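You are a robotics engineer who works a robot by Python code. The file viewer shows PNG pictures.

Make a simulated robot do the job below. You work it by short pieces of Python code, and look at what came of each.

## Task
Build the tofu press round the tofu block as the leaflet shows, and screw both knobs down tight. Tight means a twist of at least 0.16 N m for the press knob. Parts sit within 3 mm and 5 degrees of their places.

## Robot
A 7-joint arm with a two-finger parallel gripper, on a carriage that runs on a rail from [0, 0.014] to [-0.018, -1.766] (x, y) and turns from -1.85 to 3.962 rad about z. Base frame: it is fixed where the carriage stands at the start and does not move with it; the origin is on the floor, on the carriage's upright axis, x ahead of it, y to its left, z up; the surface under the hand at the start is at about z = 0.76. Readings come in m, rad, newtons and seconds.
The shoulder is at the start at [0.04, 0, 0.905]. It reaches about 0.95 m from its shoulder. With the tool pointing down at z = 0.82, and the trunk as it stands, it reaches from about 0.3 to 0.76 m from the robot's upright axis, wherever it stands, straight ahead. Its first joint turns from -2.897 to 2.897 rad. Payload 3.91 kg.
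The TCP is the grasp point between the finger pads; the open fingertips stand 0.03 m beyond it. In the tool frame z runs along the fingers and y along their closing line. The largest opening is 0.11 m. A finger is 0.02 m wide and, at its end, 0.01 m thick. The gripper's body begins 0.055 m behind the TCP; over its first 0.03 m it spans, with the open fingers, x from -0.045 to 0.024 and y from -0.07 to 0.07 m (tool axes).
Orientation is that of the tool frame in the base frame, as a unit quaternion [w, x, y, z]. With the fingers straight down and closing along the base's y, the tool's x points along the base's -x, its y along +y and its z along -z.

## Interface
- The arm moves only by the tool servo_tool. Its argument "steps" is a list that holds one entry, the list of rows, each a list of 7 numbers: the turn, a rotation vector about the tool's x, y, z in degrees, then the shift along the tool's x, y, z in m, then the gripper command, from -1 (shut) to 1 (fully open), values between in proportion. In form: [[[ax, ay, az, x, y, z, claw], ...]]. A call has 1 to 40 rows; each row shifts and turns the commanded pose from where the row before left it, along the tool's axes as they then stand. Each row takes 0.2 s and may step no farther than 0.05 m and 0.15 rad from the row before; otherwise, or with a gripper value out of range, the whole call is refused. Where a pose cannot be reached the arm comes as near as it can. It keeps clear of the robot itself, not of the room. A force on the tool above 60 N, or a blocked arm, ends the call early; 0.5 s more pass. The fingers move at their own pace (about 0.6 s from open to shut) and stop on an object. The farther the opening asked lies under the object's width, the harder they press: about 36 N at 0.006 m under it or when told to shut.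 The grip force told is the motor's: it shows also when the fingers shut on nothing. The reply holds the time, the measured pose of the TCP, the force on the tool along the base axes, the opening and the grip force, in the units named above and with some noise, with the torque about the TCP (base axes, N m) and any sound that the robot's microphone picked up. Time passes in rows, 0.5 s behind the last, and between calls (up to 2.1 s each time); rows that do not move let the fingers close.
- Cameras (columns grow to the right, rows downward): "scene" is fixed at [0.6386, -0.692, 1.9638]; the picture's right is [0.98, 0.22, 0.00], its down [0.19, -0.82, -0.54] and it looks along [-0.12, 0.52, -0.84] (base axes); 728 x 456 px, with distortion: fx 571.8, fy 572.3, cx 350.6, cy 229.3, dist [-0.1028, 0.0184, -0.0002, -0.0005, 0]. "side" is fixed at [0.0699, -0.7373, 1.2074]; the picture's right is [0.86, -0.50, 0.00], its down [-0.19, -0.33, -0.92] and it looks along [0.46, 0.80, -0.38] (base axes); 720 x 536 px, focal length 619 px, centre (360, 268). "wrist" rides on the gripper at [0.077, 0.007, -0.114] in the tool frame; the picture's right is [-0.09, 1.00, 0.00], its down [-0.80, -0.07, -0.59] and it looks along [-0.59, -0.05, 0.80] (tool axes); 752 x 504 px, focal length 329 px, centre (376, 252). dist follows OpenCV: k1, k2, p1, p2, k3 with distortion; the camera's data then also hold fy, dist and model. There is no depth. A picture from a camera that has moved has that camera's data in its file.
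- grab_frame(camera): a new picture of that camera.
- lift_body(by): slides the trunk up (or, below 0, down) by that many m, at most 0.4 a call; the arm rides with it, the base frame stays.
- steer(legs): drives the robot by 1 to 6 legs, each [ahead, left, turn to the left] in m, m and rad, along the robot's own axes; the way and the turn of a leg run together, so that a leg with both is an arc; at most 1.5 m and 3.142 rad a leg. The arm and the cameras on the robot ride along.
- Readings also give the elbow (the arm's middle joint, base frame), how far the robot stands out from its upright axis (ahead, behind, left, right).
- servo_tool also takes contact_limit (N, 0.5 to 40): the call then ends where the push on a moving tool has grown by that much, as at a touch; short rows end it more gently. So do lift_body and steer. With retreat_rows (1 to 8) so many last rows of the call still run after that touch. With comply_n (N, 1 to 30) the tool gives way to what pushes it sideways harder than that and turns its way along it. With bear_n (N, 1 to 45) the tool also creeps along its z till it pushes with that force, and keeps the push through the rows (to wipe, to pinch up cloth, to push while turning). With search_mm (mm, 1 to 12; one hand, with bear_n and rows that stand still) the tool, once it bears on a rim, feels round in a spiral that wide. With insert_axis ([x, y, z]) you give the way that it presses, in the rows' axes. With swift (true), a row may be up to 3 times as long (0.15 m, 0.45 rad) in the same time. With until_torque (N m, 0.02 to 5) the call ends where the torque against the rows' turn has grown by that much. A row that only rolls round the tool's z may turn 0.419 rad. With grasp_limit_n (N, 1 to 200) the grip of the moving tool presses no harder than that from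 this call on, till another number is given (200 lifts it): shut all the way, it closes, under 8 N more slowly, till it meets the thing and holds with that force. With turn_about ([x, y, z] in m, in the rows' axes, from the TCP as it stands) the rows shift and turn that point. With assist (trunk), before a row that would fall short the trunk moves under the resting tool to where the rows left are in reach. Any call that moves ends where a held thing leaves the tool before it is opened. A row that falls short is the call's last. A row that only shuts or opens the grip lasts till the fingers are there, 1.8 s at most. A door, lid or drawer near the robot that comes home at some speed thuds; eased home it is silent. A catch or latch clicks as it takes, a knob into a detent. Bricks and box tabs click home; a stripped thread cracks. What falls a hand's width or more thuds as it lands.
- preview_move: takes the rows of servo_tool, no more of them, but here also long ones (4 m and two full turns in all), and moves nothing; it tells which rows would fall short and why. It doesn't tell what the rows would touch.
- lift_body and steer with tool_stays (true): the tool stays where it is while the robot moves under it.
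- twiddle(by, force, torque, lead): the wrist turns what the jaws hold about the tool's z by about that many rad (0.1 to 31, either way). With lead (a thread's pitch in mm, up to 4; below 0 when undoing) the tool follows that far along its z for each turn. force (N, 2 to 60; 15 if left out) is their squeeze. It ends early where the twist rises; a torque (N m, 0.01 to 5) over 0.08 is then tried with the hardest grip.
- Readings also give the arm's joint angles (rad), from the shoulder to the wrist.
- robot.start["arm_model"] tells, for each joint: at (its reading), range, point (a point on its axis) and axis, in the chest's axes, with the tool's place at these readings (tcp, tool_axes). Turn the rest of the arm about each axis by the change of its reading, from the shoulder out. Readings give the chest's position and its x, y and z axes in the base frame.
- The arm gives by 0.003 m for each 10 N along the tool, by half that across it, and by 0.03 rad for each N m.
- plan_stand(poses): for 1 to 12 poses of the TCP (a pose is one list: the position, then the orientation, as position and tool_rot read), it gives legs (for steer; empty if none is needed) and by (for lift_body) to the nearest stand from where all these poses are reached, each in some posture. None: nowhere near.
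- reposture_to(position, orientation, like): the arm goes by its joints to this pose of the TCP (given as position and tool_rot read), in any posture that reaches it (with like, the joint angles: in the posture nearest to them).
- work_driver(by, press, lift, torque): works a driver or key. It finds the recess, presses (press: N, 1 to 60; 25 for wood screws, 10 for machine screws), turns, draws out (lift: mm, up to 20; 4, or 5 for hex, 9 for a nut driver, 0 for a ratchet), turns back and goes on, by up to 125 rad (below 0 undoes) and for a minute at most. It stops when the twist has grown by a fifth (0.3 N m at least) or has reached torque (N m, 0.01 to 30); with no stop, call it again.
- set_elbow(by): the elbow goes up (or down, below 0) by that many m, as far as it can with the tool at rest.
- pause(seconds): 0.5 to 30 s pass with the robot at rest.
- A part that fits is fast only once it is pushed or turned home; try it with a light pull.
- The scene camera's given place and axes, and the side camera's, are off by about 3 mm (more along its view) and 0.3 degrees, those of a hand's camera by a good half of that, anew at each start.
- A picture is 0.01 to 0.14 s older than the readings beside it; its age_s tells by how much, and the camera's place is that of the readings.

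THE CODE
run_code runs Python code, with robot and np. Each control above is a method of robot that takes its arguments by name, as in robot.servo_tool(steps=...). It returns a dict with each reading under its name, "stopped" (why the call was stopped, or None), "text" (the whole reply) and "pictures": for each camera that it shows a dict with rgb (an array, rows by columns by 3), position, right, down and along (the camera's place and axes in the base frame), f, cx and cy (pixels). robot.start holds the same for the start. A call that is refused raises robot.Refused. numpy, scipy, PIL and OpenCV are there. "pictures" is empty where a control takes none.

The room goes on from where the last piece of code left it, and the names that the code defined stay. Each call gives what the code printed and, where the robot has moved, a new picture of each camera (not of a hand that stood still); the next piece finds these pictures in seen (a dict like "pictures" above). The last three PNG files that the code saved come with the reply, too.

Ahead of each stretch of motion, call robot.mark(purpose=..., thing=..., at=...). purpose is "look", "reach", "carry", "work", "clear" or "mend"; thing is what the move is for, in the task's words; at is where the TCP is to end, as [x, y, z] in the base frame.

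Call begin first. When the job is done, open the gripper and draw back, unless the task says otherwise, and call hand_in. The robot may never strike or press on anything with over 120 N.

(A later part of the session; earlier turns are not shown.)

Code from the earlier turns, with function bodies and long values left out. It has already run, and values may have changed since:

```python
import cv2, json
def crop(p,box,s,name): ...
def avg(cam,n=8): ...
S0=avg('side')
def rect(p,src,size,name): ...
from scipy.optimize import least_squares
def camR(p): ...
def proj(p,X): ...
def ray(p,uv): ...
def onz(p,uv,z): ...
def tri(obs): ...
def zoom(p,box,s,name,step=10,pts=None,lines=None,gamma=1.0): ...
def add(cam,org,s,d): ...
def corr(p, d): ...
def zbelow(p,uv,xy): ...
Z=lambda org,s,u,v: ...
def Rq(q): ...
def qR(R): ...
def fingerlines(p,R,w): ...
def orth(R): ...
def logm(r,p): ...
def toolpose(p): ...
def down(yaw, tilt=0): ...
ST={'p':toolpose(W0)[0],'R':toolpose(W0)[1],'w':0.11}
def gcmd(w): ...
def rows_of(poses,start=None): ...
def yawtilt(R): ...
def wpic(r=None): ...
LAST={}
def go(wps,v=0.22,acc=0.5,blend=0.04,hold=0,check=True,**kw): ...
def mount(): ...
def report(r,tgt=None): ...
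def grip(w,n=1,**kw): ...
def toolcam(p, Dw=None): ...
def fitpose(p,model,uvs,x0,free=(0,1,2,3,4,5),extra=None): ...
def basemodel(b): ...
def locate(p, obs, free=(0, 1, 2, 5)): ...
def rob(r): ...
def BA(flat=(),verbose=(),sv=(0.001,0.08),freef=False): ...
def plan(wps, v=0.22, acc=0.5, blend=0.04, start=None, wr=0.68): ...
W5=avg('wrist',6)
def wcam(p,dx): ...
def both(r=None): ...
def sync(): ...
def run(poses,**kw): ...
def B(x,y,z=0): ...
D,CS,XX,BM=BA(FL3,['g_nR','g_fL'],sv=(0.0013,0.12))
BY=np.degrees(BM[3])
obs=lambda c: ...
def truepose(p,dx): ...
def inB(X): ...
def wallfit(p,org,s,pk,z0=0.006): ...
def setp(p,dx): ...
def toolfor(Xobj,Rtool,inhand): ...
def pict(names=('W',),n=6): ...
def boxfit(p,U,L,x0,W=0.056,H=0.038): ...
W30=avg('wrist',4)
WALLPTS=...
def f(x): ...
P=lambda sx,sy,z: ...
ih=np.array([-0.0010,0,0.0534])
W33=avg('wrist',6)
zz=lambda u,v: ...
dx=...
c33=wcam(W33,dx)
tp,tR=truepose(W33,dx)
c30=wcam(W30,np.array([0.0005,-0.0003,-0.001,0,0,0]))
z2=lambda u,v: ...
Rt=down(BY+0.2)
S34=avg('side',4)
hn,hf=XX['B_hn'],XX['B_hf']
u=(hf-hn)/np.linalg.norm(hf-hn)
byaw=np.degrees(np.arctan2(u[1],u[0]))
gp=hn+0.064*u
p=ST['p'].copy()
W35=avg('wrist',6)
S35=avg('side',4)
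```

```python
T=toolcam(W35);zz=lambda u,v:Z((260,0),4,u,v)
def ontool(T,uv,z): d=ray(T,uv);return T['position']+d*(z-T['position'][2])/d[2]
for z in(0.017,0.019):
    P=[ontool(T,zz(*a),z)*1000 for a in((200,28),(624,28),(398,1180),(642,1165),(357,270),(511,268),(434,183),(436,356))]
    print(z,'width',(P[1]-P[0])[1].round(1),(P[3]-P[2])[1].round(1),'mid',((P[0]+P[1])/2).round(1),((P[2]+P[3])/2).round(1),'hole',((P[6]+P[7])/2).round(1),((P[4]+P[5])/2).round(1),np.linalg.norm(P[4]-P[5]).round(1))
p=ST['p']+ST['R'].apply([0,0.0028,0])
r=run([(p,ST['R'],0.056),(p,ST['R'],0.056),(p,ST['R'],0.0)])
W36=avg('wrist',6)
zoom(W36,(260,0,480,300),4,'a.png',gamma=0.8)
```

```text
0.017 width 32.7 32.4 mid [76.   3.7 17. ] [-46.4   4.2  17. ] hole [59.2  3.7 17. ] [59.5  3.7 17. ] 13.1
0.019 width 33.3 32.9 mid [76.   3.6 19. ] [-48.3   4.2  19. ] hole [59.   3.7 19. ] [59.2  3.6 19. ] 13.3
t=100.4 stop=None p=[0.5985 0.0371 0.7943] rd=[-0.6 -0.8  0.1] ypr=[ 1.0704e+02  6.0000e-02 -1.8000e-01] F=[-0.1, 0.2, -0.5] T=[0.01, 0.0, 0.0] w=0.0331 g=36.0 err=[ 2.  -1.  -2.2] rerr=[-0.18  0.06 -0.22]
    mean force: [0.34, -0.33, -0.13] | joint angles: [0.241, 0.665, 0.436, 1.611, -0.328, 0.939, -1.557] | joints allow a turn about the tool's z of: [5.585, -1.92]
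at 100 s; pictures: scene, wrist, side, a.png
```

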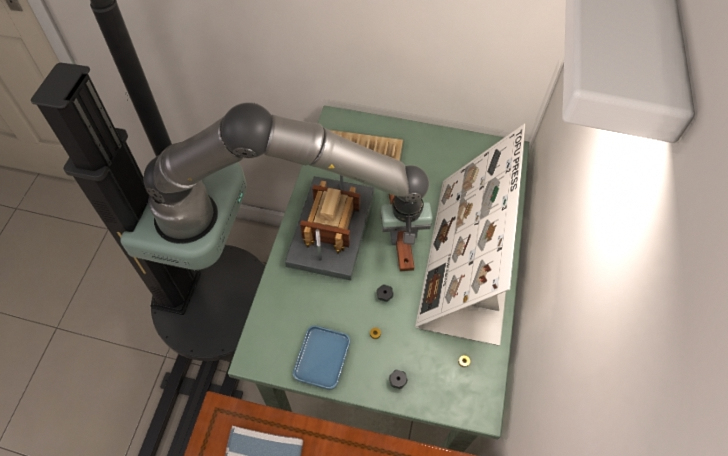

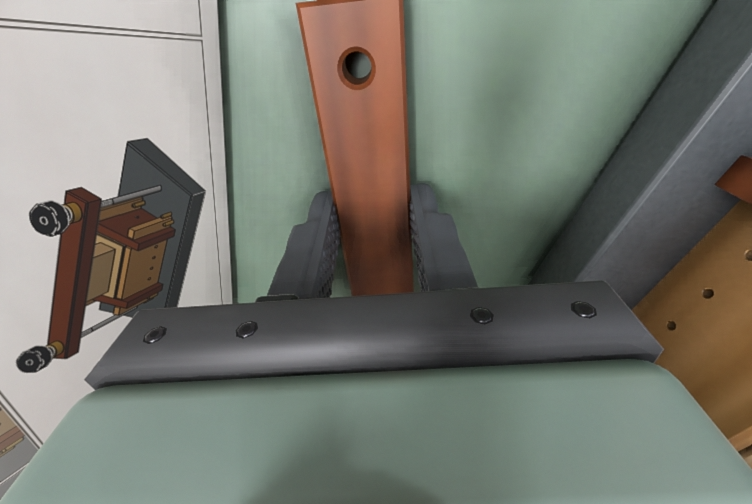

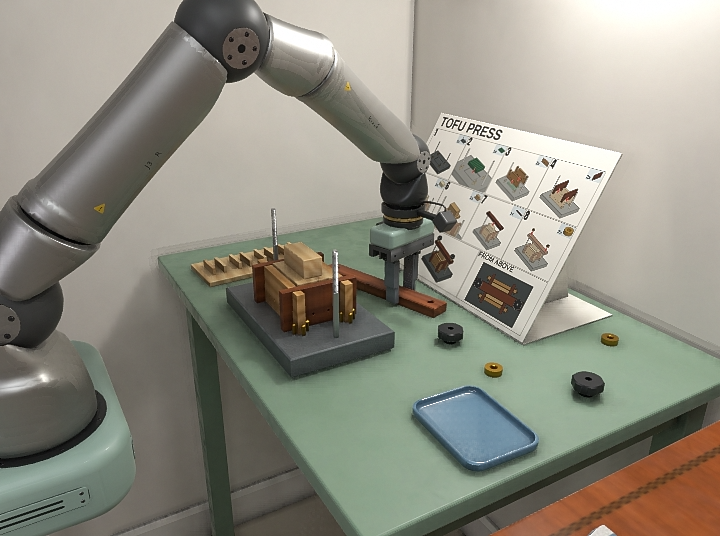

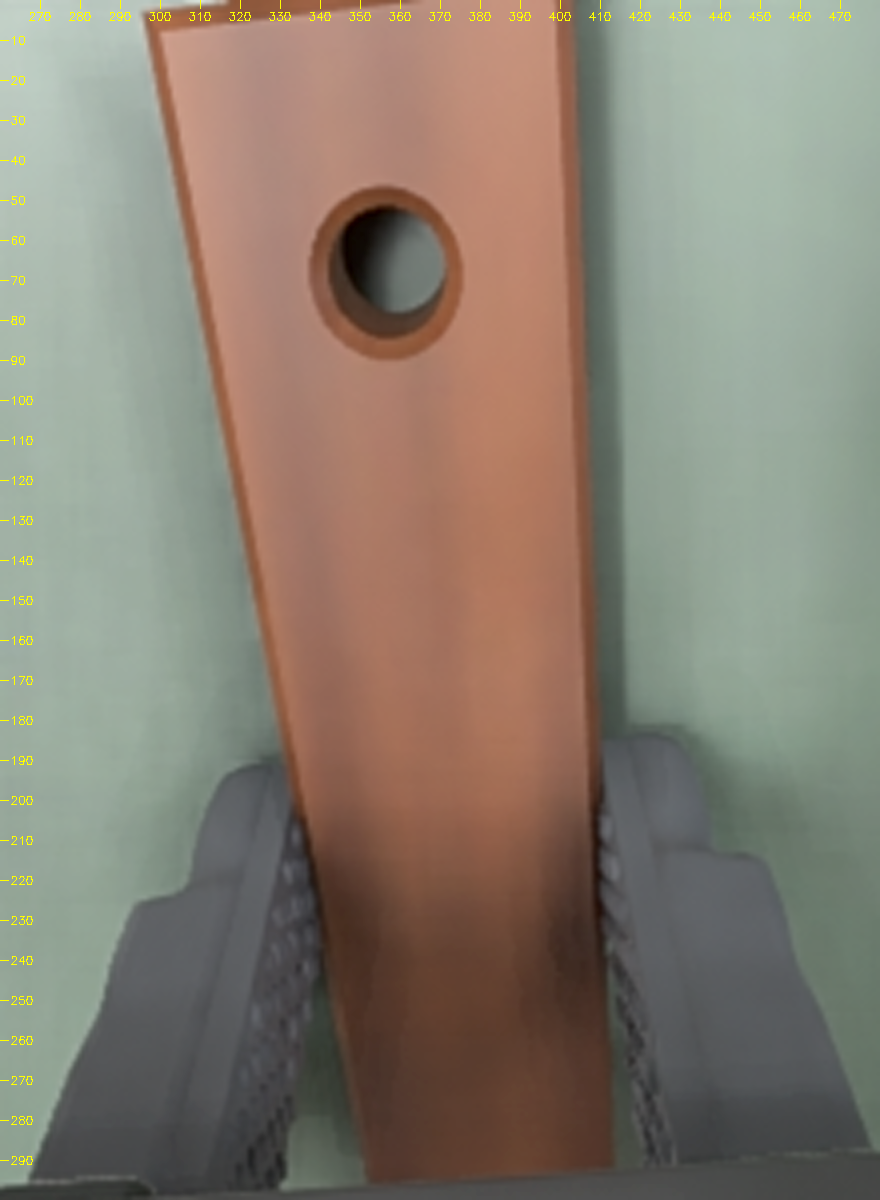

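```python
robot.mark(purpose='carry',thing='press bar',at=[float(v) for v in B(0,-0.046,0.125)])
sync();p=ST['p'].copy();t=B(0,-0.1048+0.059)
r=go([([p[0],p[1],0.86],None,None),([0.55,0.02,0.975],down(100),None),([t[0],t[1],0.978],down(90+BY),None),([t[0],t[1],0.961],None,None)],v=0.15,acc=0.2,blend=0.03,hold=2)
W37=avg('wrist',6);S37=avg('side',8);C37=avg('scene',8)
zoom(corr(W37,D['W']),(200,0,560,300),4,'a.png',gamma=0.8,pts=[XX[k] for k in XX if k[:2] in('g_','pn','pf')])
zoom(S37,(245,170,375,300),8,'b.png',gamma=0.8)
```

```text
t=104.1 stop=None p=[ 0.419  -0.0117  0.9615] rd=[-0.2  0.5 -0.3] ypr=[ 8.914e+01 -2.000e-02 -8.000e-02] F=[-0.4, -0.5, -0.6] T=[-0.03, -0.03, -0.03] w=0.0331 g=36.1 err=[-2.5  0.3  0.5] rerr=[-0.08 -0.02 -0.17]
    mean force: [0.27, 0.45, -0.96] | joint angles: [0.454, 0.0, 0.426, 2.016, 0.0, 1.126, -1.585] | joints allow a turn about the tool's z of: [4.538, -1.396]
at 104 s; pictures: scene, wrist, side, a.png, b.png
```

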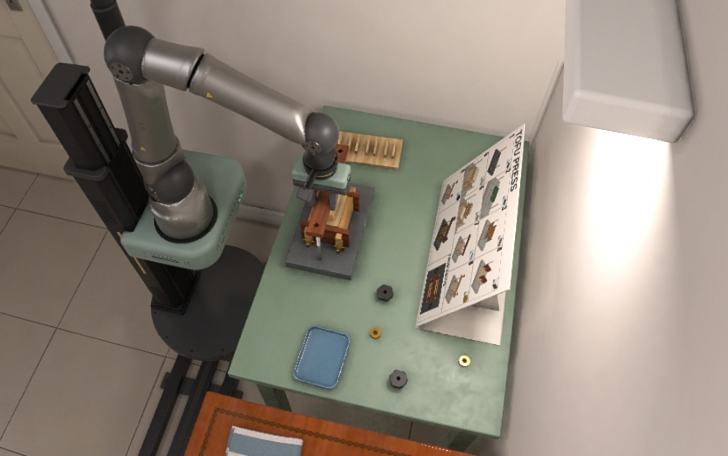

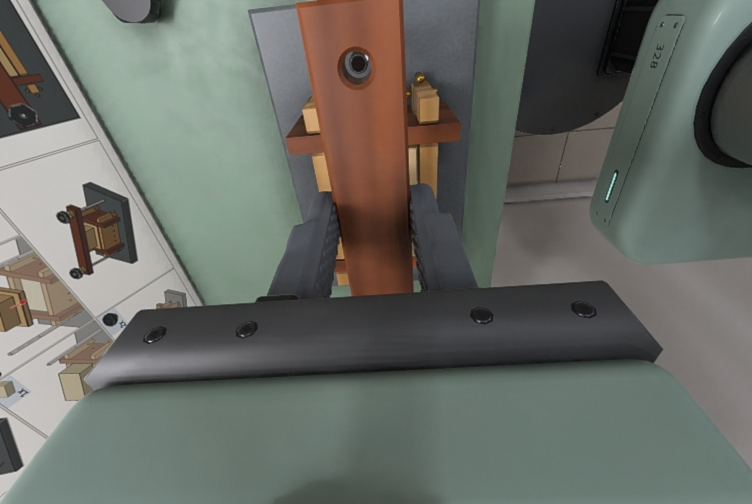

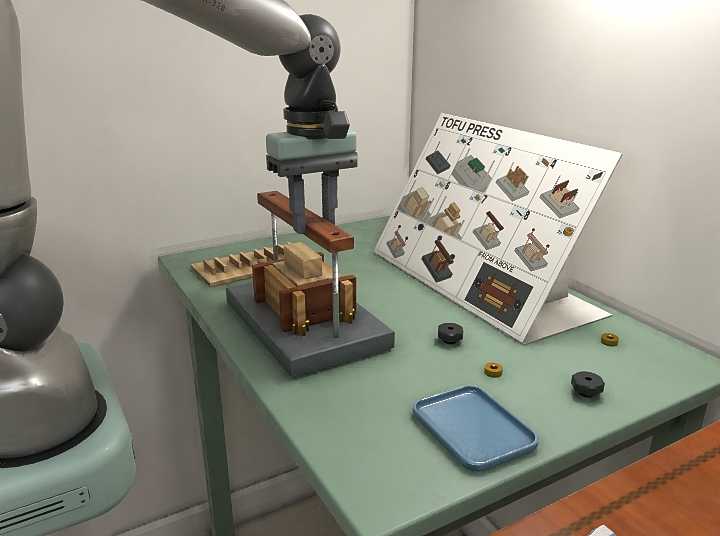

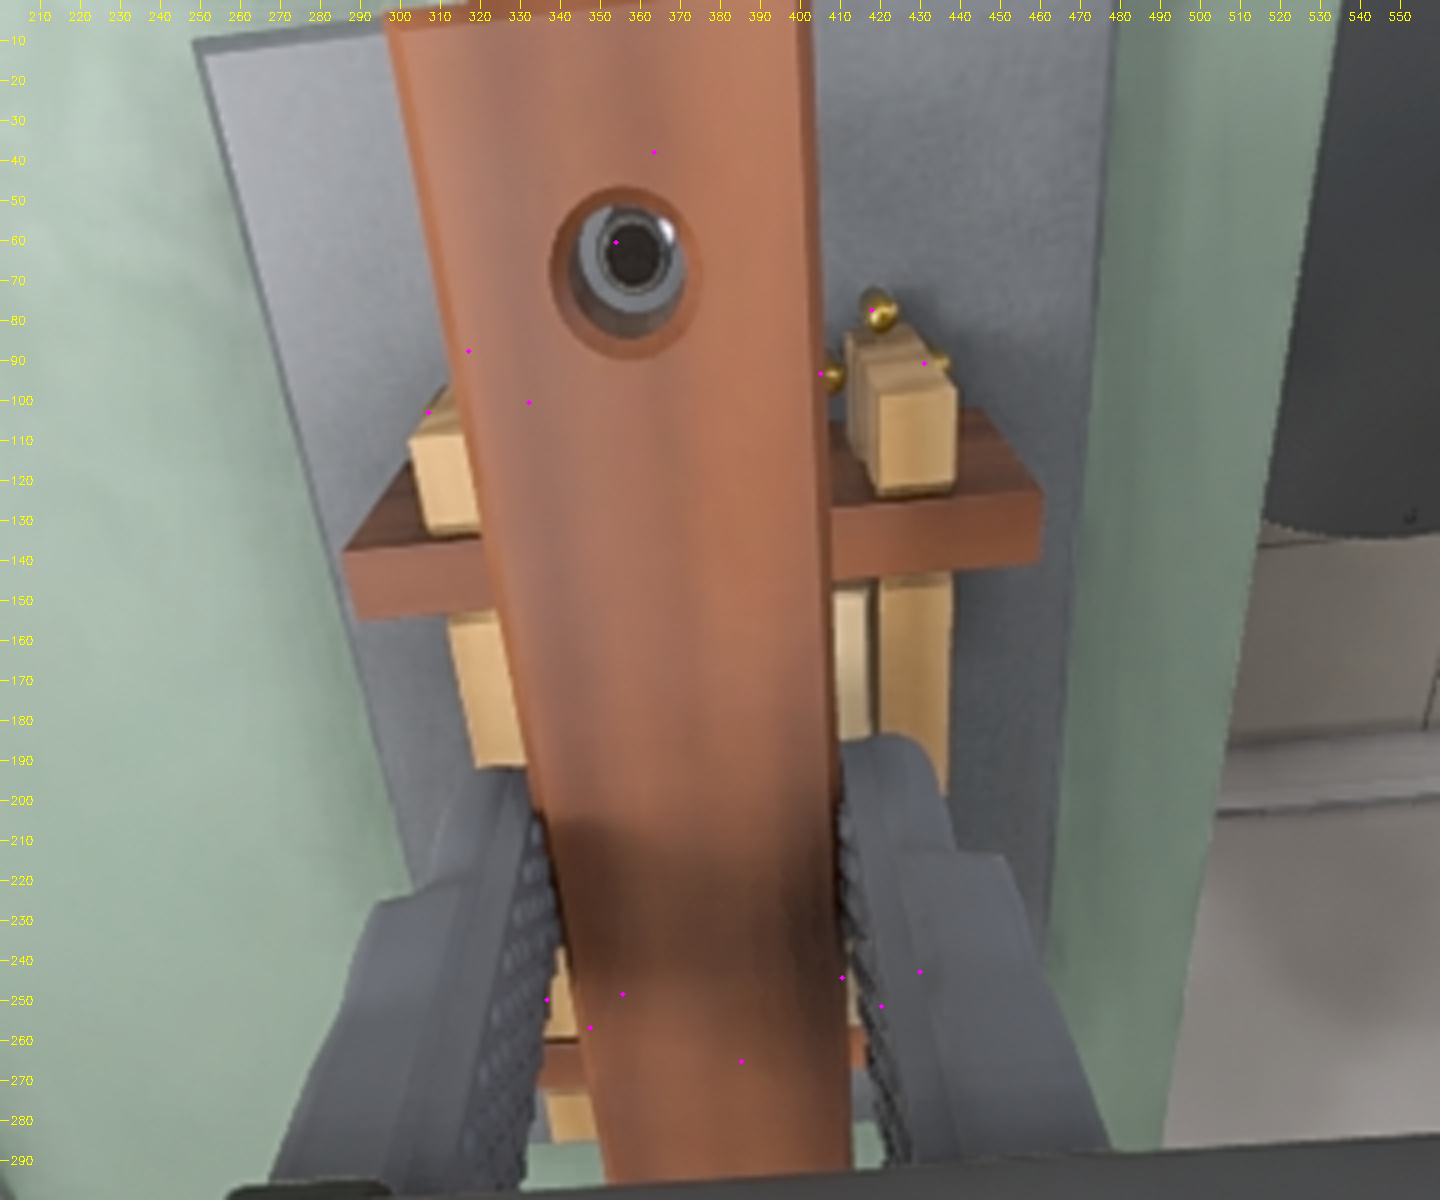

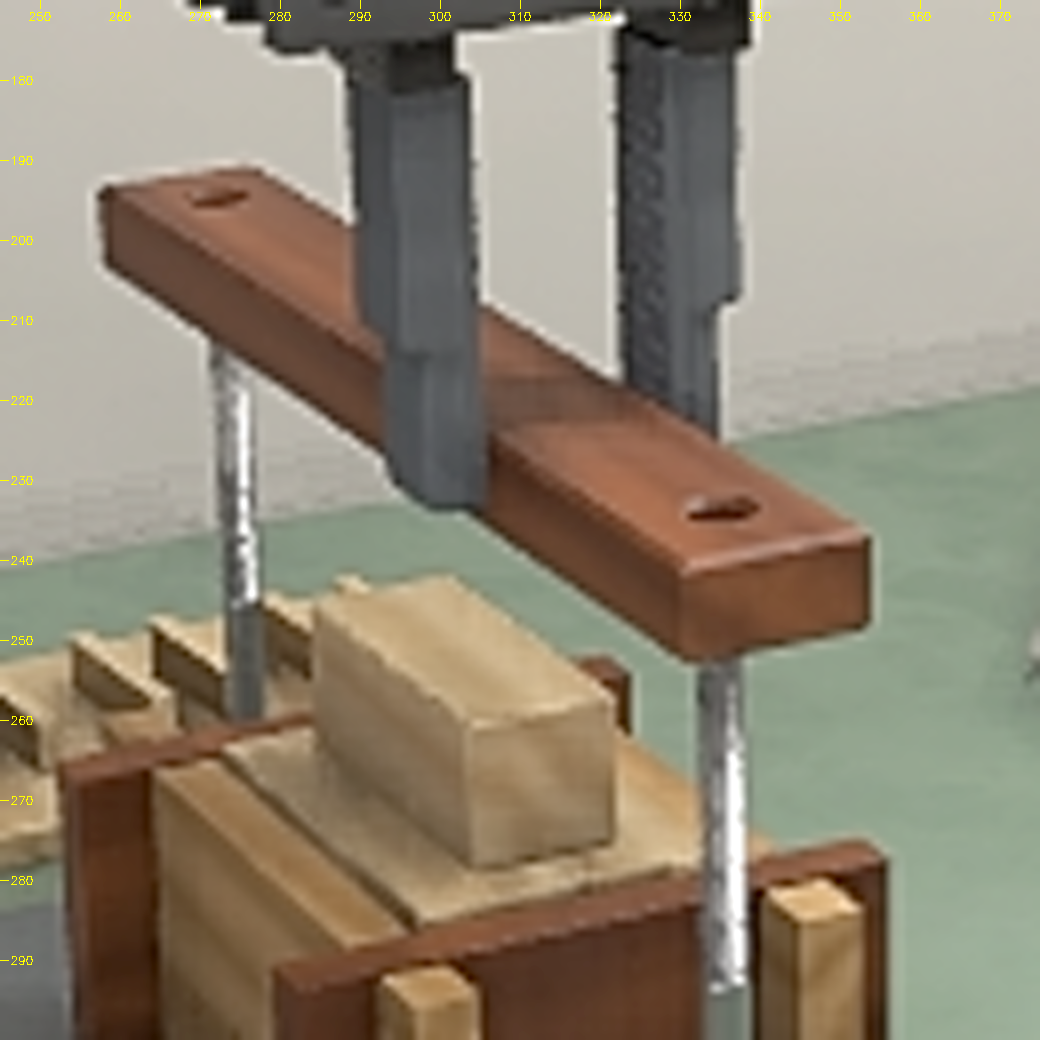

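```python
zz=lambda u,v:Z((200,0),4,u,v)
dx=locate(W37,[('pn_t',zz(634,254)),('g_nLe',zz(880,315))]+[(B(x,y,0.059),zz(*uv)) for (x,y),uv in(((-.0426,-.0749),(956,387)),((-.0309,-.075),(878,393)),((-.0577,-.0589),(1044,491)),((-.0577,-.0472),(1040,560)),((.0578,-.059),(342,550)),((.0578,-.0473),(357,620)),((.043,-.0745),(408,438)))])
tp,tR=truepose(W37,dx);T=toolcam(W37)
hole=ontool(T,zz(626,273),0.0195);print('hole in tool',hole*1000,'post in tool',ontool(T,zz(634,254),tp[2]-0.9192)*1000)
HN=tp+tR.apply(hole);HF=tp+tR.apply(hole-[0.2098,hole[1],0]);print((inB(HN)*1000).round(1),(inB(HF)*1000).round(1))
Sx=corr(S37,D['S']);print('side pred',proj(Sx,[HN,HF]).round(1),'seen',Z((245,170),8,724,508),Z((245,170),8,219,197))
print('aligned would be',proj(Sx,[B(0,-.1048,inB(HN)[2]),B(0,.1048,inB(HF)[2])]).round(1))
zoom(corr(C37,D['C']),(300,130,370,250),8,'a.png',pts=[HN,HF],gamma=0.8)
```

```text
locate d= [ 1.7 -1.1 -1.2] [-0.   -0.09  0.06] rms 0.58 -> [ 0.4207 -0.0128  0.9603] [ 8.92e+01 -1.20e-01 -8.00e-02]
hole in tool [59.23927496 -0.57493899 19.5       ] post in tool [58.15471636 -0.92467999 41.13547014]
[  -0.3 -105.8  149.3] [ -0.5 104.  149. ]
side pred [[334.9 234.8]
 [272.5 195.6]] seen [335.5 233.5] [272.375 194.625]
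aligned would be [[334.7 234.5]
 [272.6 195.4]]
at 104 s; pictures: a.png
```

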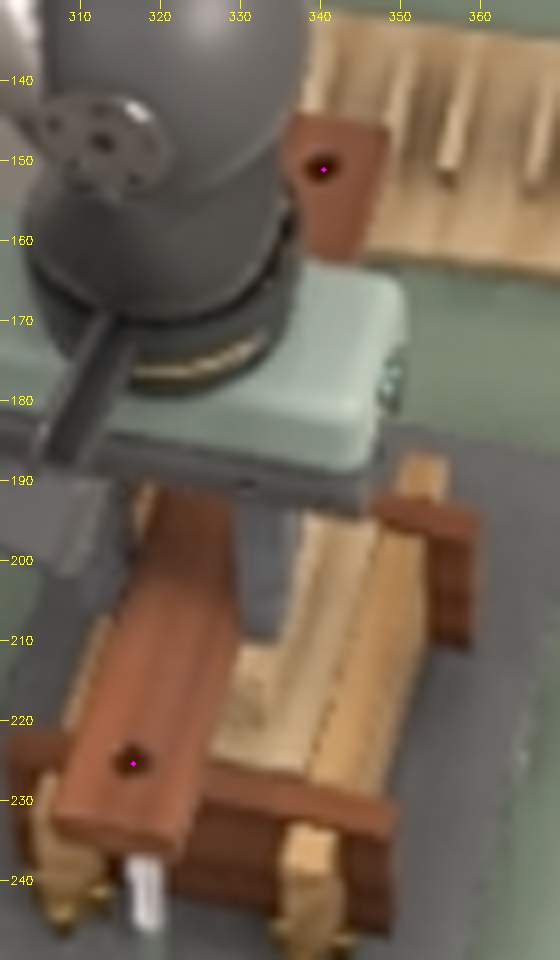

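```python
setp(W37,dx)
ih=np.array([0.0592,-0.0004,0.0345]);Rt=down(90+BY-0.15)
r=go([(toolfor(B(0.0001,-0.1050,0.1305),Rt,ih),Rt,None),(toolfor(B(0.0001,-0.1050,0.086),Rt,ih),None,None)],v=0.02,acc=0.06,blend=0.001,contact_limit=2.5)
W38=avg('wrist',6);S38=avg('side',6)
zoom(W38,(200,0,560,300),2.5,'a.png',gamma=0.8)
zoom(S38,(245,190,375,320),7,'b.png',gamma=0.8)
```

```text
t=106.3 stop=stopped in row 8: the force on the tool changed by as much as was asked; the commanded pose now lies on the row's line, as far along as the tool got p=[ 0.4211 -0.011   0.9418] rd=[-0.5  1.  -1.3] ypr=[89.17  0.   -0.18] F=[0.0, 0.3, -0.9] T=[-0.07, 0.0, -0.06] w=0.0331 g=36.2 err=[-0.3  1.  29.7] rerr=[-0.18  0.    0.01]
    joint angles: [0.447, 0.026, 0.428, 2.046, -0.014, 1.072, -1.567] | joints allow a turn about the tool's z of: [4.538, -1.396] | stopped in row 8: the force on the tool changed by as much as was asked; the commanded pose now lies on the row's line, as far along as the tool got
at 106 s; pictures: scene, wrist, side, a.png, b.png
```

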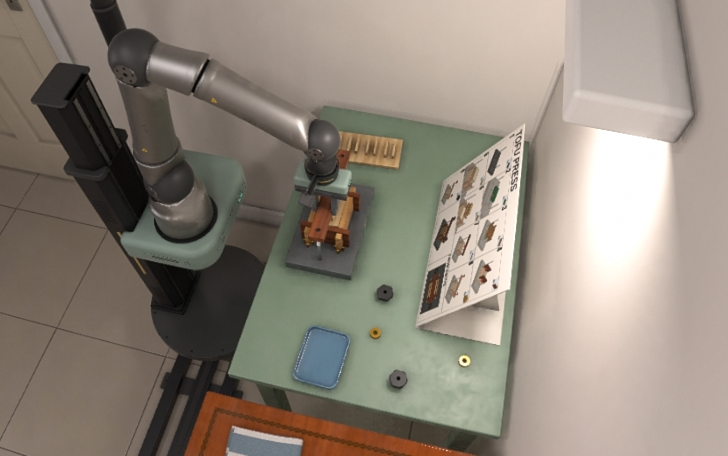

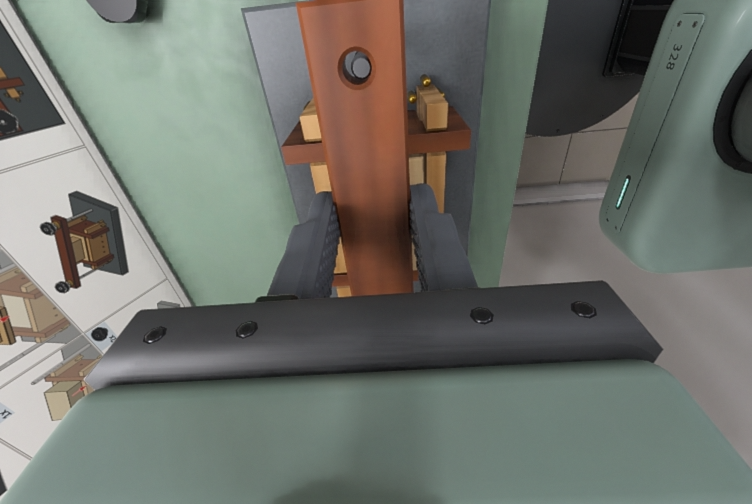

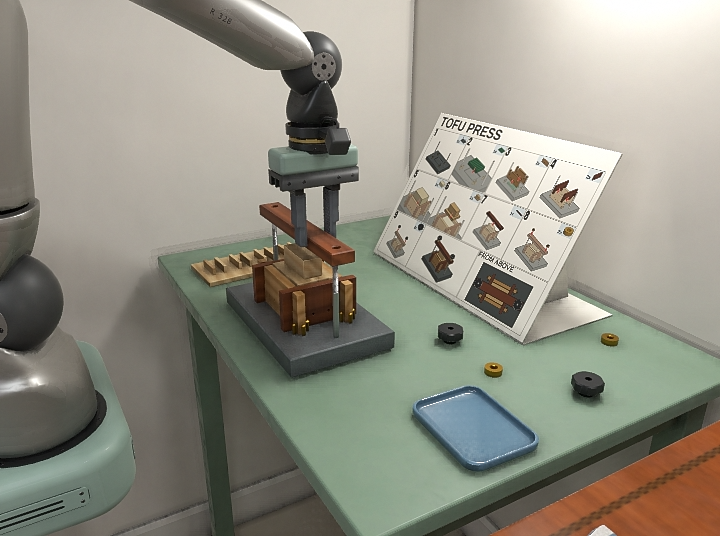

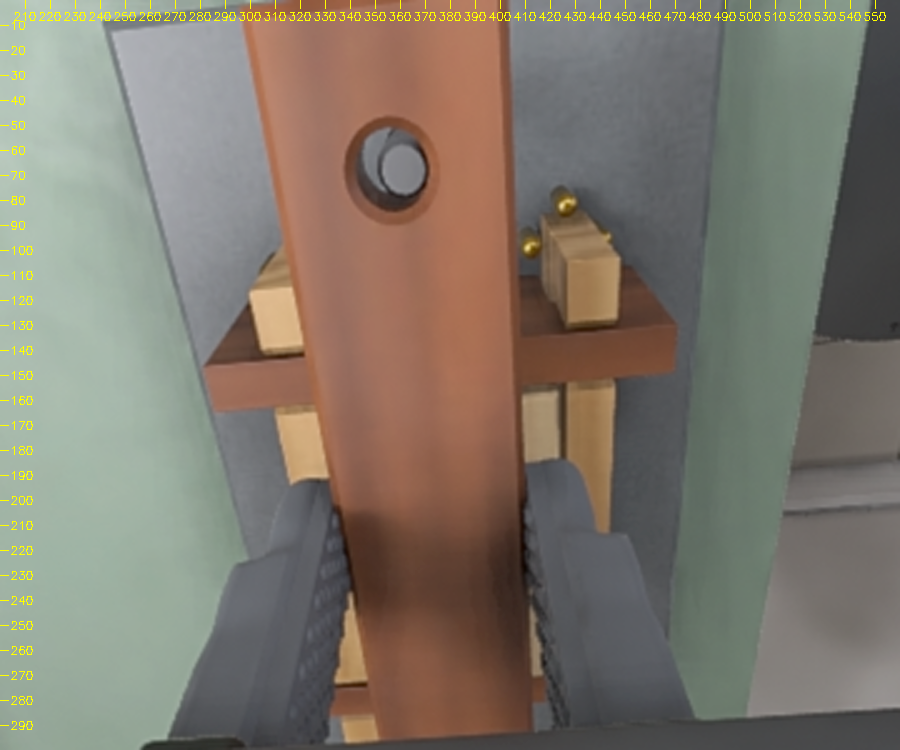

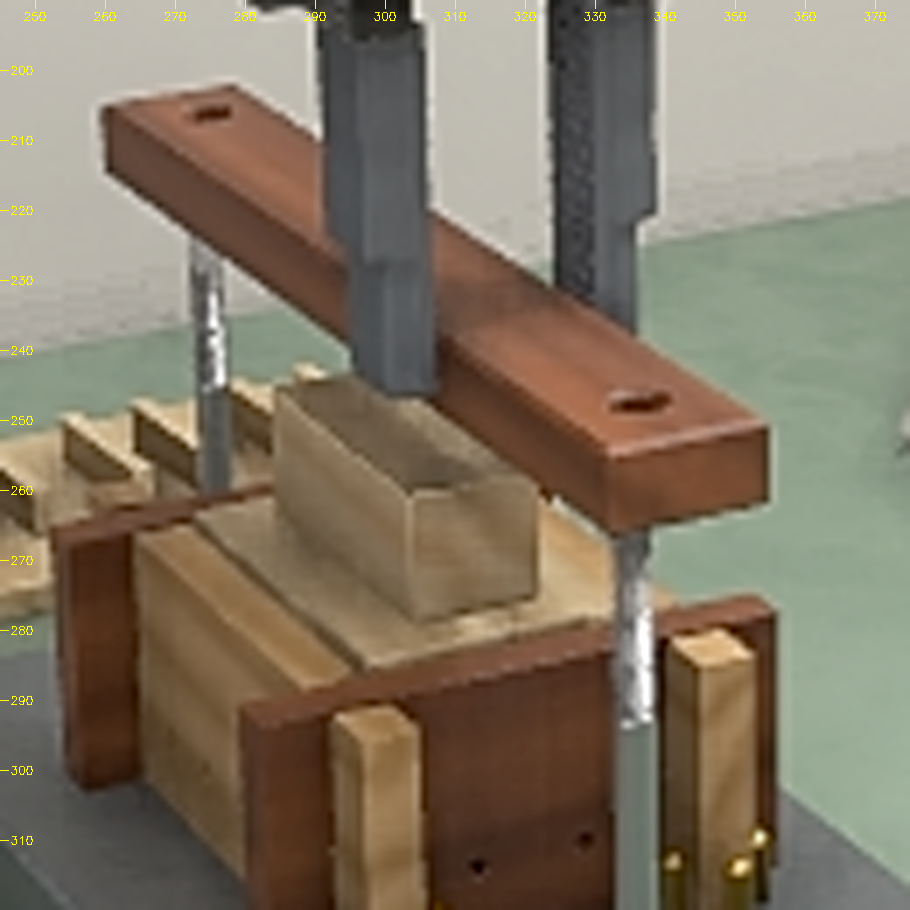

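```python
p=ST['p']+[-0.0011,0,0]
r=go([(p-[0,0,0.002],None,None),(p-[0,0,0.029],None,None)],v=0.02,acc=0.06,blend=0.0005,contact_limit=5)
W39=avg('wrist',6);S39=avg('side',6)
zoom(W39,(200,0,560,300),2.5,'a.png',gamma=0.8)
zoom(S39,(245,190,375,320),7,'b.png',gamma=0.8)
```

```text
t=108.5 stop=stopped in row 9: the force on the tool changed by as much as was asked; the commanded pose now lies on the row's line, as far along as the tool got p=[ 0.4209 -0.0114  0.9201] rd=[-0.4 -0.  -1.7] ypr=[8.907e+01 7.000e-02 7.000e-02] F=[-0.1, 0.2, -0.9] T=[0.01, 0.02, 0.02] w=0.0331 g=35.7 err=[ 1.1 -0.9  8. ] rerr=[ 0.25  0.07 -0.09]
    joint angles: [0.44, 0.051, 0.424, 2.086, -0.024, 1.009, -1.56] | joints allow a turn about the tool's z of: [4.538, -1.396] | stopped in row 9: the force on the tool changed by as much as was asked; the commanded pose now lies on the row's line, as far along as the tool got
at 109 s; pictures: scene, wrist, side, a.png, b.png
```

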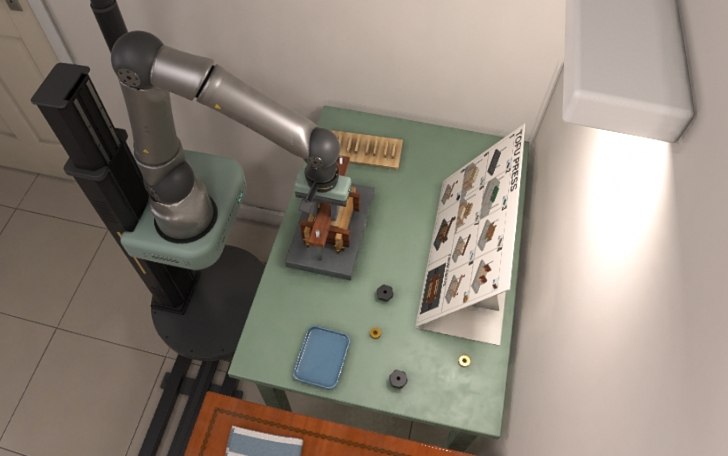

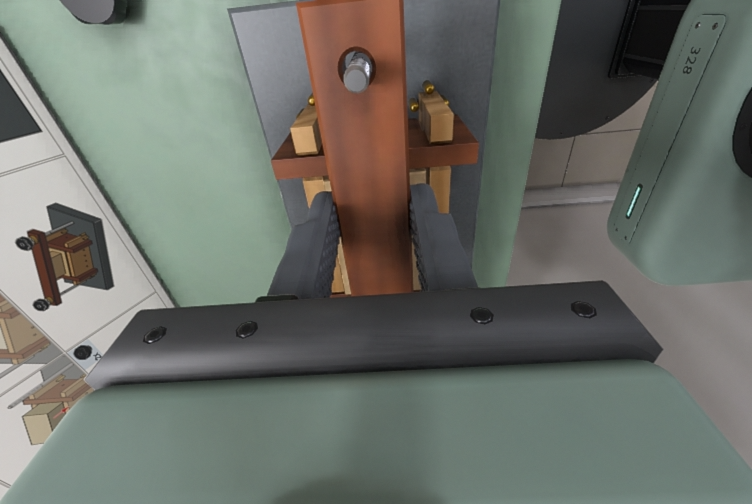

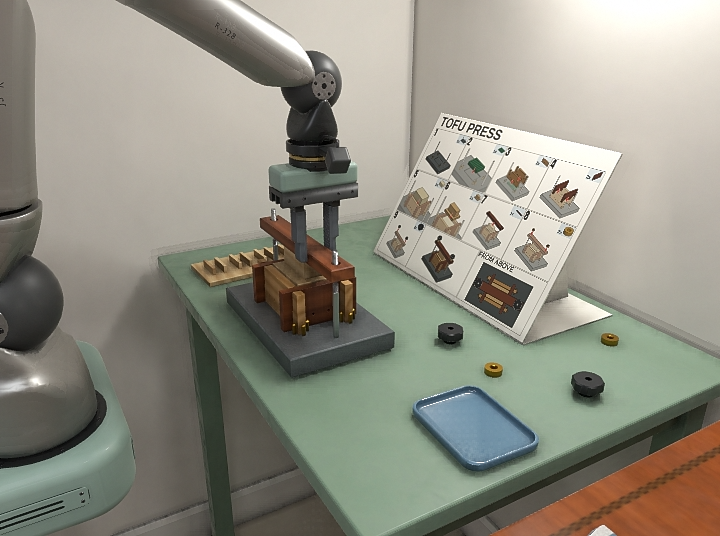

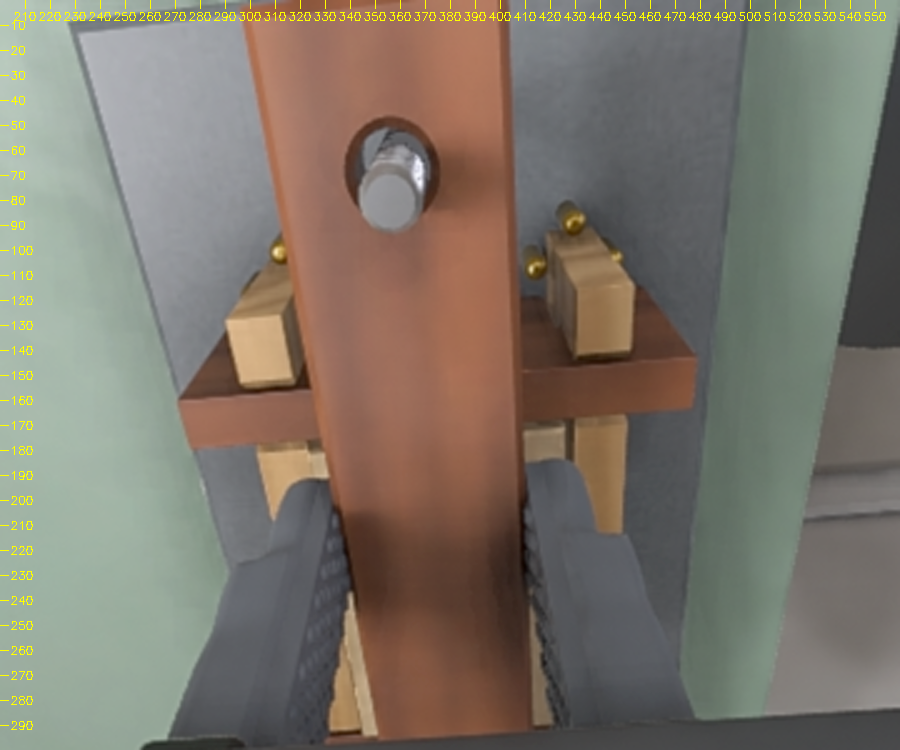

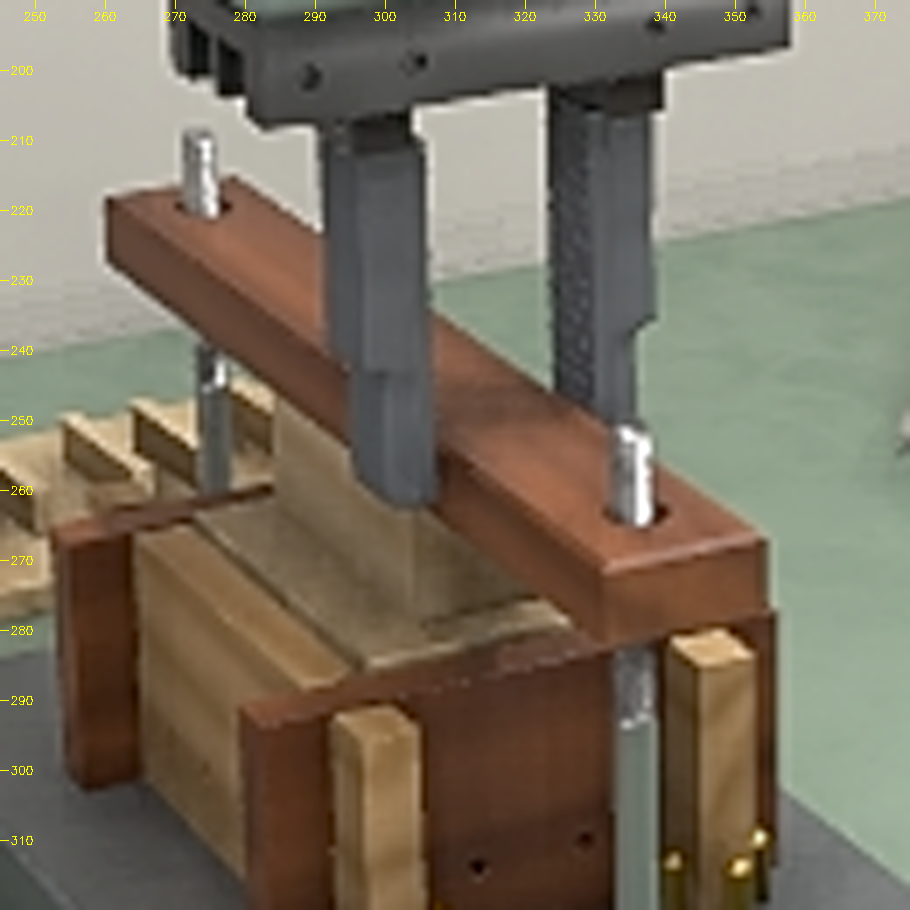

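```python
Sx=corr(S39,D['S']);zz=lambda u,v:Z((245,190),7,u,v)
print('handle top',zbelow(Sx,zz(412,491),B(-.015,-.0355)),zbelow(Sx,zz(275,388),B(-.015,.0355)))
print('bar top near',zbelow(Sx,zz(637,513),B(0,-.1048)),'far',zbelow(Sx,zz(204,207),B(0,.1048)))
print('bar corner top',zbelow(Sx,zz(606,571),B(-.0168,-.1235)),'bottom',zbelow(Sx,zz(607,645),B(-.0168,-.1235)),'far bottom',zbelow(Sx,zz(107,262),B(-.0168,.1235)))
print('post tops',zbelow(Sx,zz(634,426),B(0,-.1048)),zbelow(Sx,zz(199,133),B(0,.1048)))
zoom(S0,(425,310,630,410),7,'a.png',gamma=0.6)
```

```text
handle top (np.float64(0.884), array([-0.9,  0. ])) (np.float64(0.8827), array([-1.3,  0.1]))
bar top near (np.float64(0.9009), array([-0.8,  0. ])) far (np.float64(0.9011), array([-0.2,  0. ]))
bar corner top (np.float64(0.8995), array([-1.3,  0. ])) bottom (np.float64(0.8848), array([-1.2,  0. ])) far bottom (np.float64(0.8852), array([-0.,  0.]))
post tops (np.float64(0.9184), array([-0.6,  0. ])) (np.float64(0.9185), array([-0.,  0.]))
at 109 s; pictures: a.png
```

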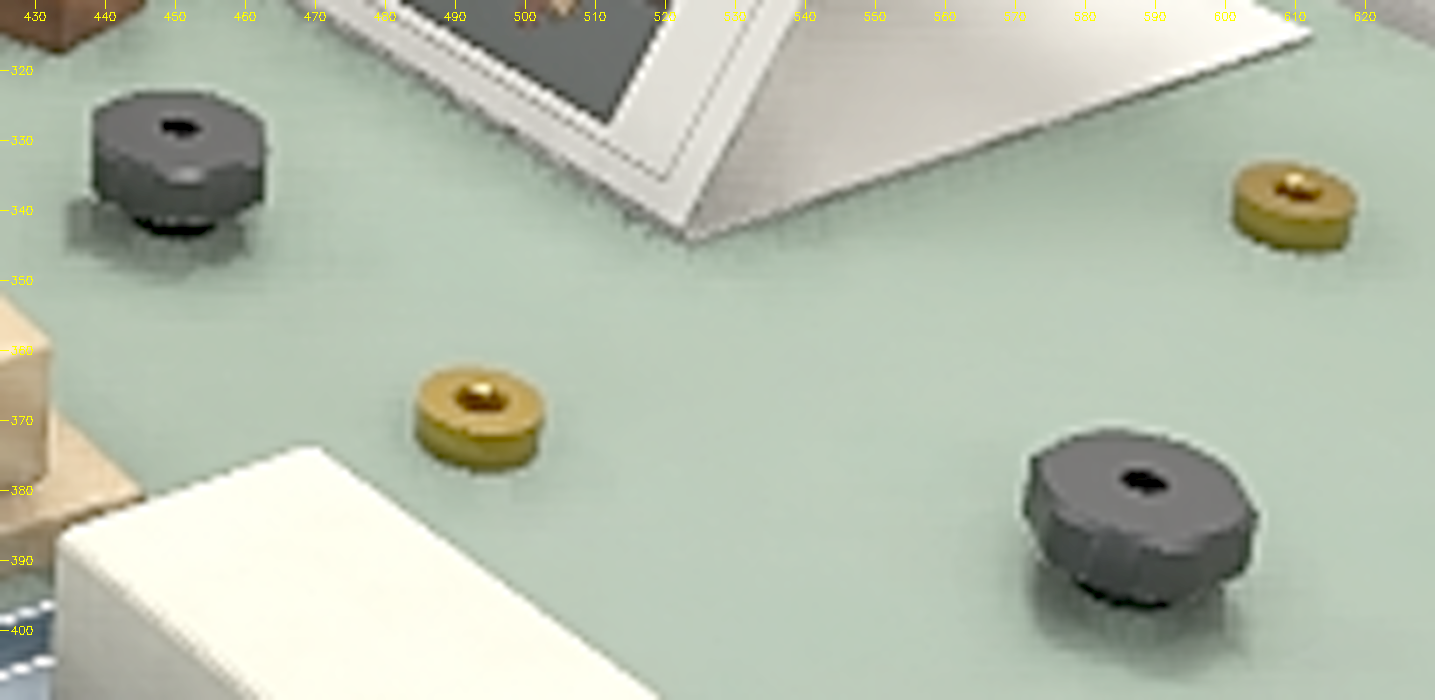

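```python
wa=XX['Wa1'];print(wa,XX['K1'],XX['K2'])
robot.mark(purpose='clear',thing='press bar',at=[0.421,-0.011,0.96])
p=ST['p'].copy()
r=grip(0.046)
robot.mark(purpose='reach',thing='first washer',at=[float(wa[0]),float(wa[1]),0.792])
r=go([([p[0],p[1],0.965],None,None),([0.52,-0.08,0.955],None,None),([wa[0],wa[1],0.87],down(90),None),([wa[0],wa[1],0.805],None,None)],v=0.18,acc=0.22,blend=0.025,hold=1)
W40=avg('wrist',6);S40=avg('side',6)
zoom(W40,(290,130,460,260),7,'a.png',gamma=0.9)
zoom(S40,(245,190,375,320),6,'b.png',gamma=0.8)
# thread pitch from an earlier close picture of the far post
c5=wcam(W5,np.array([0.0006,-0.0013,0.0001,0,0,0]));zs=np.arange(0.864,0.895,0.0001)
uv=proj(c5,[XX['pf_b']*[1,1,0]+[-0.001,-0.0038,z] for z in zs]);g=cv2.cvtColor(W5['rgb'],cv2.COLOR_RGB2GRAY).astype(np.float32)
ok=uv[:,0]<750;v=cv2.remap(g,(uv[ok,0]-.5).astype(np.float32)[None],(uv[ok,1]-.5).astype(np.float32)[None],cv2.INTER_CUBIC)[0];v-=np.polyval(np.polyfit(zs[ok],v,2),zs[ok])
ps=np.arange(0.8,4.2,0.02);a=[abs((v*np.exp(2j*np.pi*zs[ok]*1000/q)).sum()) for q in ps];print('pitch',ps[np.argsort(a)[-5:]],ok.sum())
```

```text
[ 0.58245107 -0.21198617  0.76810858] [ 0.58486876 -0.11553877  0.78118755] [ 0.65122125 -0.30820213  0.78115687]
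t=109.1 stop=None p=[ 0.4209 -0.0115  0.92  ] rd=[-0.3 -0.  -1.7] ypr=[8.907e+01 7.000e-02 6.000e-02] F=[0.0, -0.3, 0.6] T=[0.0, 0.01, -0.01] w=0.0462 g=0.2 err=[ 0.2 -0.1  0.7] rerr=[-0. -0.  0.]
    mean force: [0.37, 0.08, 0.42] | joint angles: [0.44, 0.051, 0.424, 2.086, -0.024, 1.009, -1.56] | joints allow a turn about the tool's z of: [4.538, -1.396]
t=112.7 stop=None p=[ 0.5831 -0.2119  0.8049] rd=[0.  0.1 0. ] ypr=[ 9.018e+01  1.500e-01 -2.000e-02] F=[-0.1, 0.3, 0.8] T=[-0.02, -0.02, -0.01] w=0.0462 g=0.0 err=[ 0.6  0.1 -0.1] rerr=[-0.02  0.15  0.18]
    joint angles: [0.553, 0.679, 0.271, 1.508, -0.202, 0.983, -1.803] | joints allow a turn about the tool's z of: [5.585, -1.745]
pitch [1.2  1.28 1.22 1.26 1.24] 216
at 113 s; pictures: scene, wrist, side, a.png, b.png
```

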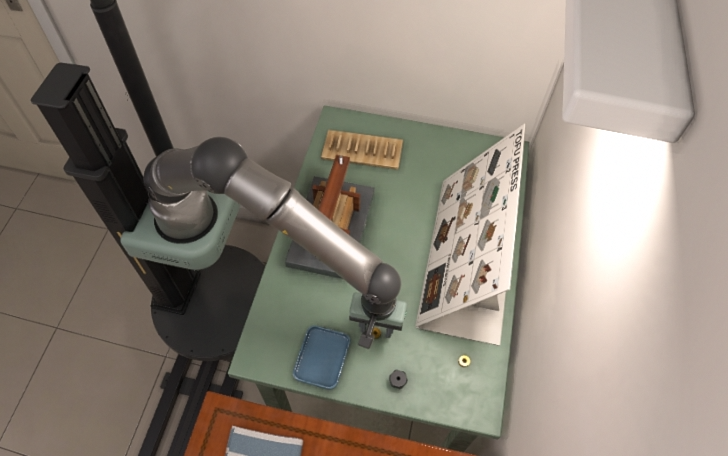

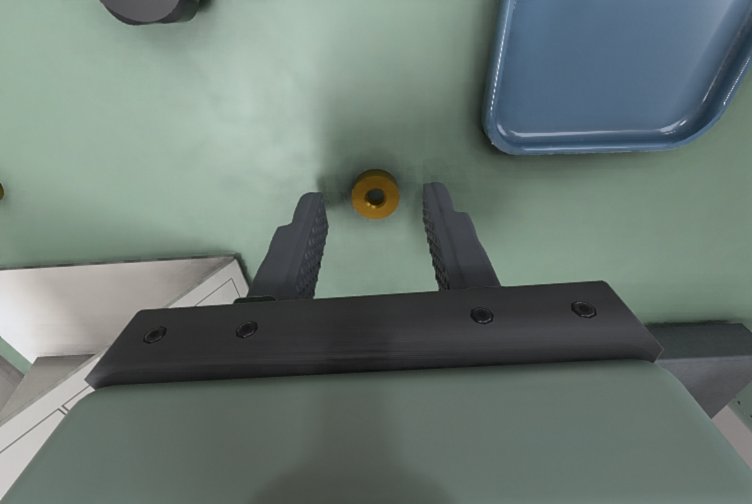

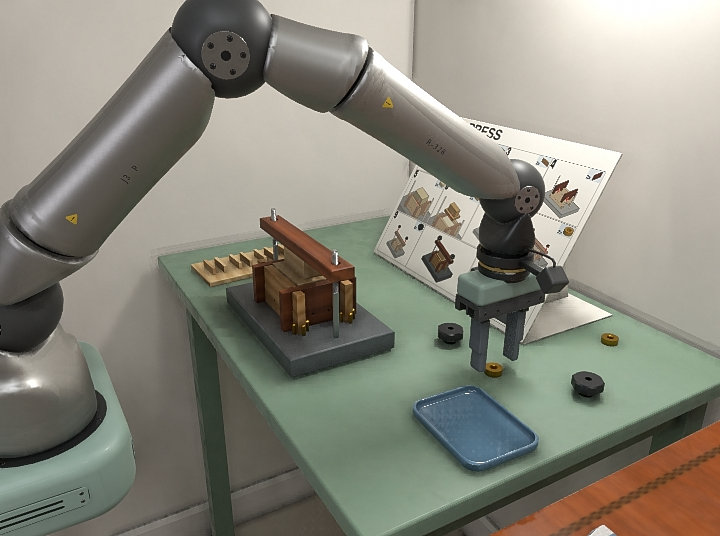

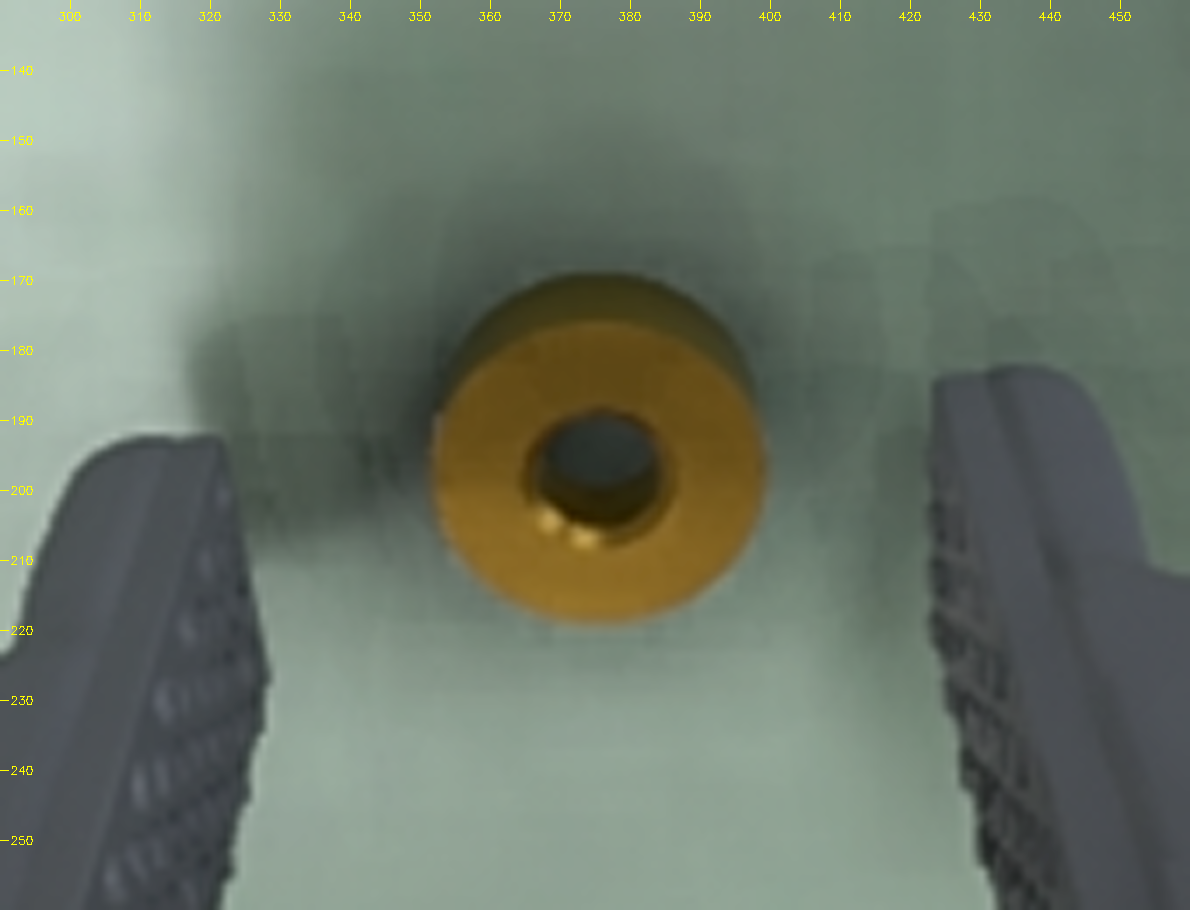

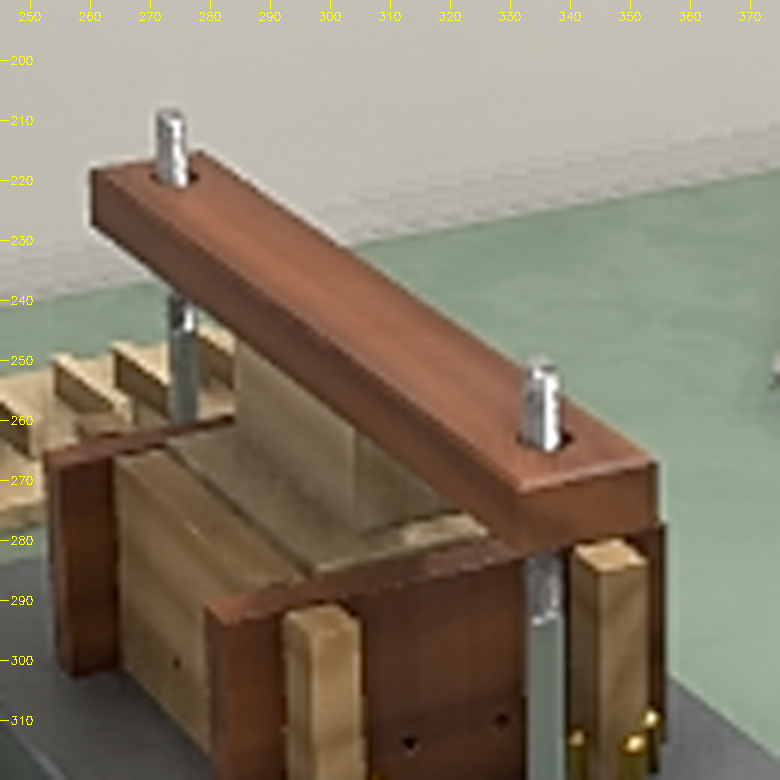

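```python
T=toolcam(W40);zz=lambda u,v:Z((290,130),7,u,v)
z=0.0364;P=[ontool(T,zz(*a),z)*1000 for a in((431,478),(770,468),(601,319),(601,627),(522,478),(681,474))]
print('dia',np.linalg.norm(P[0]-P[1]).round(1),np.linalg.norm(P[2]-P[3]).round(1),'hole',np.linalg.norm(P[4]-P[5]).round(1),'c',((P[2]+P[3])/2).round(1),((P[0]+P[1])/2).round(1))
print('thick',least_squares(lambda h:ontool(T,zz(601,270),z+h[0])[0]*1000-P[2][0],[0.008]).x)
c=np.array([(P[2]+P[3])[0]/2,(P[0]+P[1])[1]/2,0])/1000
p=ST['p']+ST['R'].apply(c)
r=go([(p-[0,0,0.004],None,None),(p-[0,0,0.019],None,None)],v=0.012,acc=0.06,blend=0.001,contact_limit=2.5)
```

```text
dia 24.0 24.2 hole 11.2 c [-0.1  0.9 36.4] [ 0.4  0.9 36.4]
thick [0.00845773]
t=114.9 stop=stopped in row 8: the force on the tool changed by as much as was asked; the commanded pose now lies on the row's line, as far along as the tool got p=[ 0.5814 -0.211   0.7897] rd=[-1.  -0.3  0.7] ypr=[ 9.032e+01  6.000e-02 -7.000e-02] F=[0.5, 0.5, 0.2] T=[0.02, 0.03, 0.0] w=0.0462 g=0.0 err=[-0.2  0.9  3.7] rerr=[-0.07  0.06  0.32]
    joint angles: [0.552, 0.695, 0.267, 1.525, -0.209, 0.949, -1.798] | joints allow a turn about the tool's z of: [5.585, -1.745] | stopped in row 8: the force on the tool changed by as much as was asked; the commanded pose now lies on the row's line, as far along as the tool got
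at 115 s; pictures: scene, wrist, side
```

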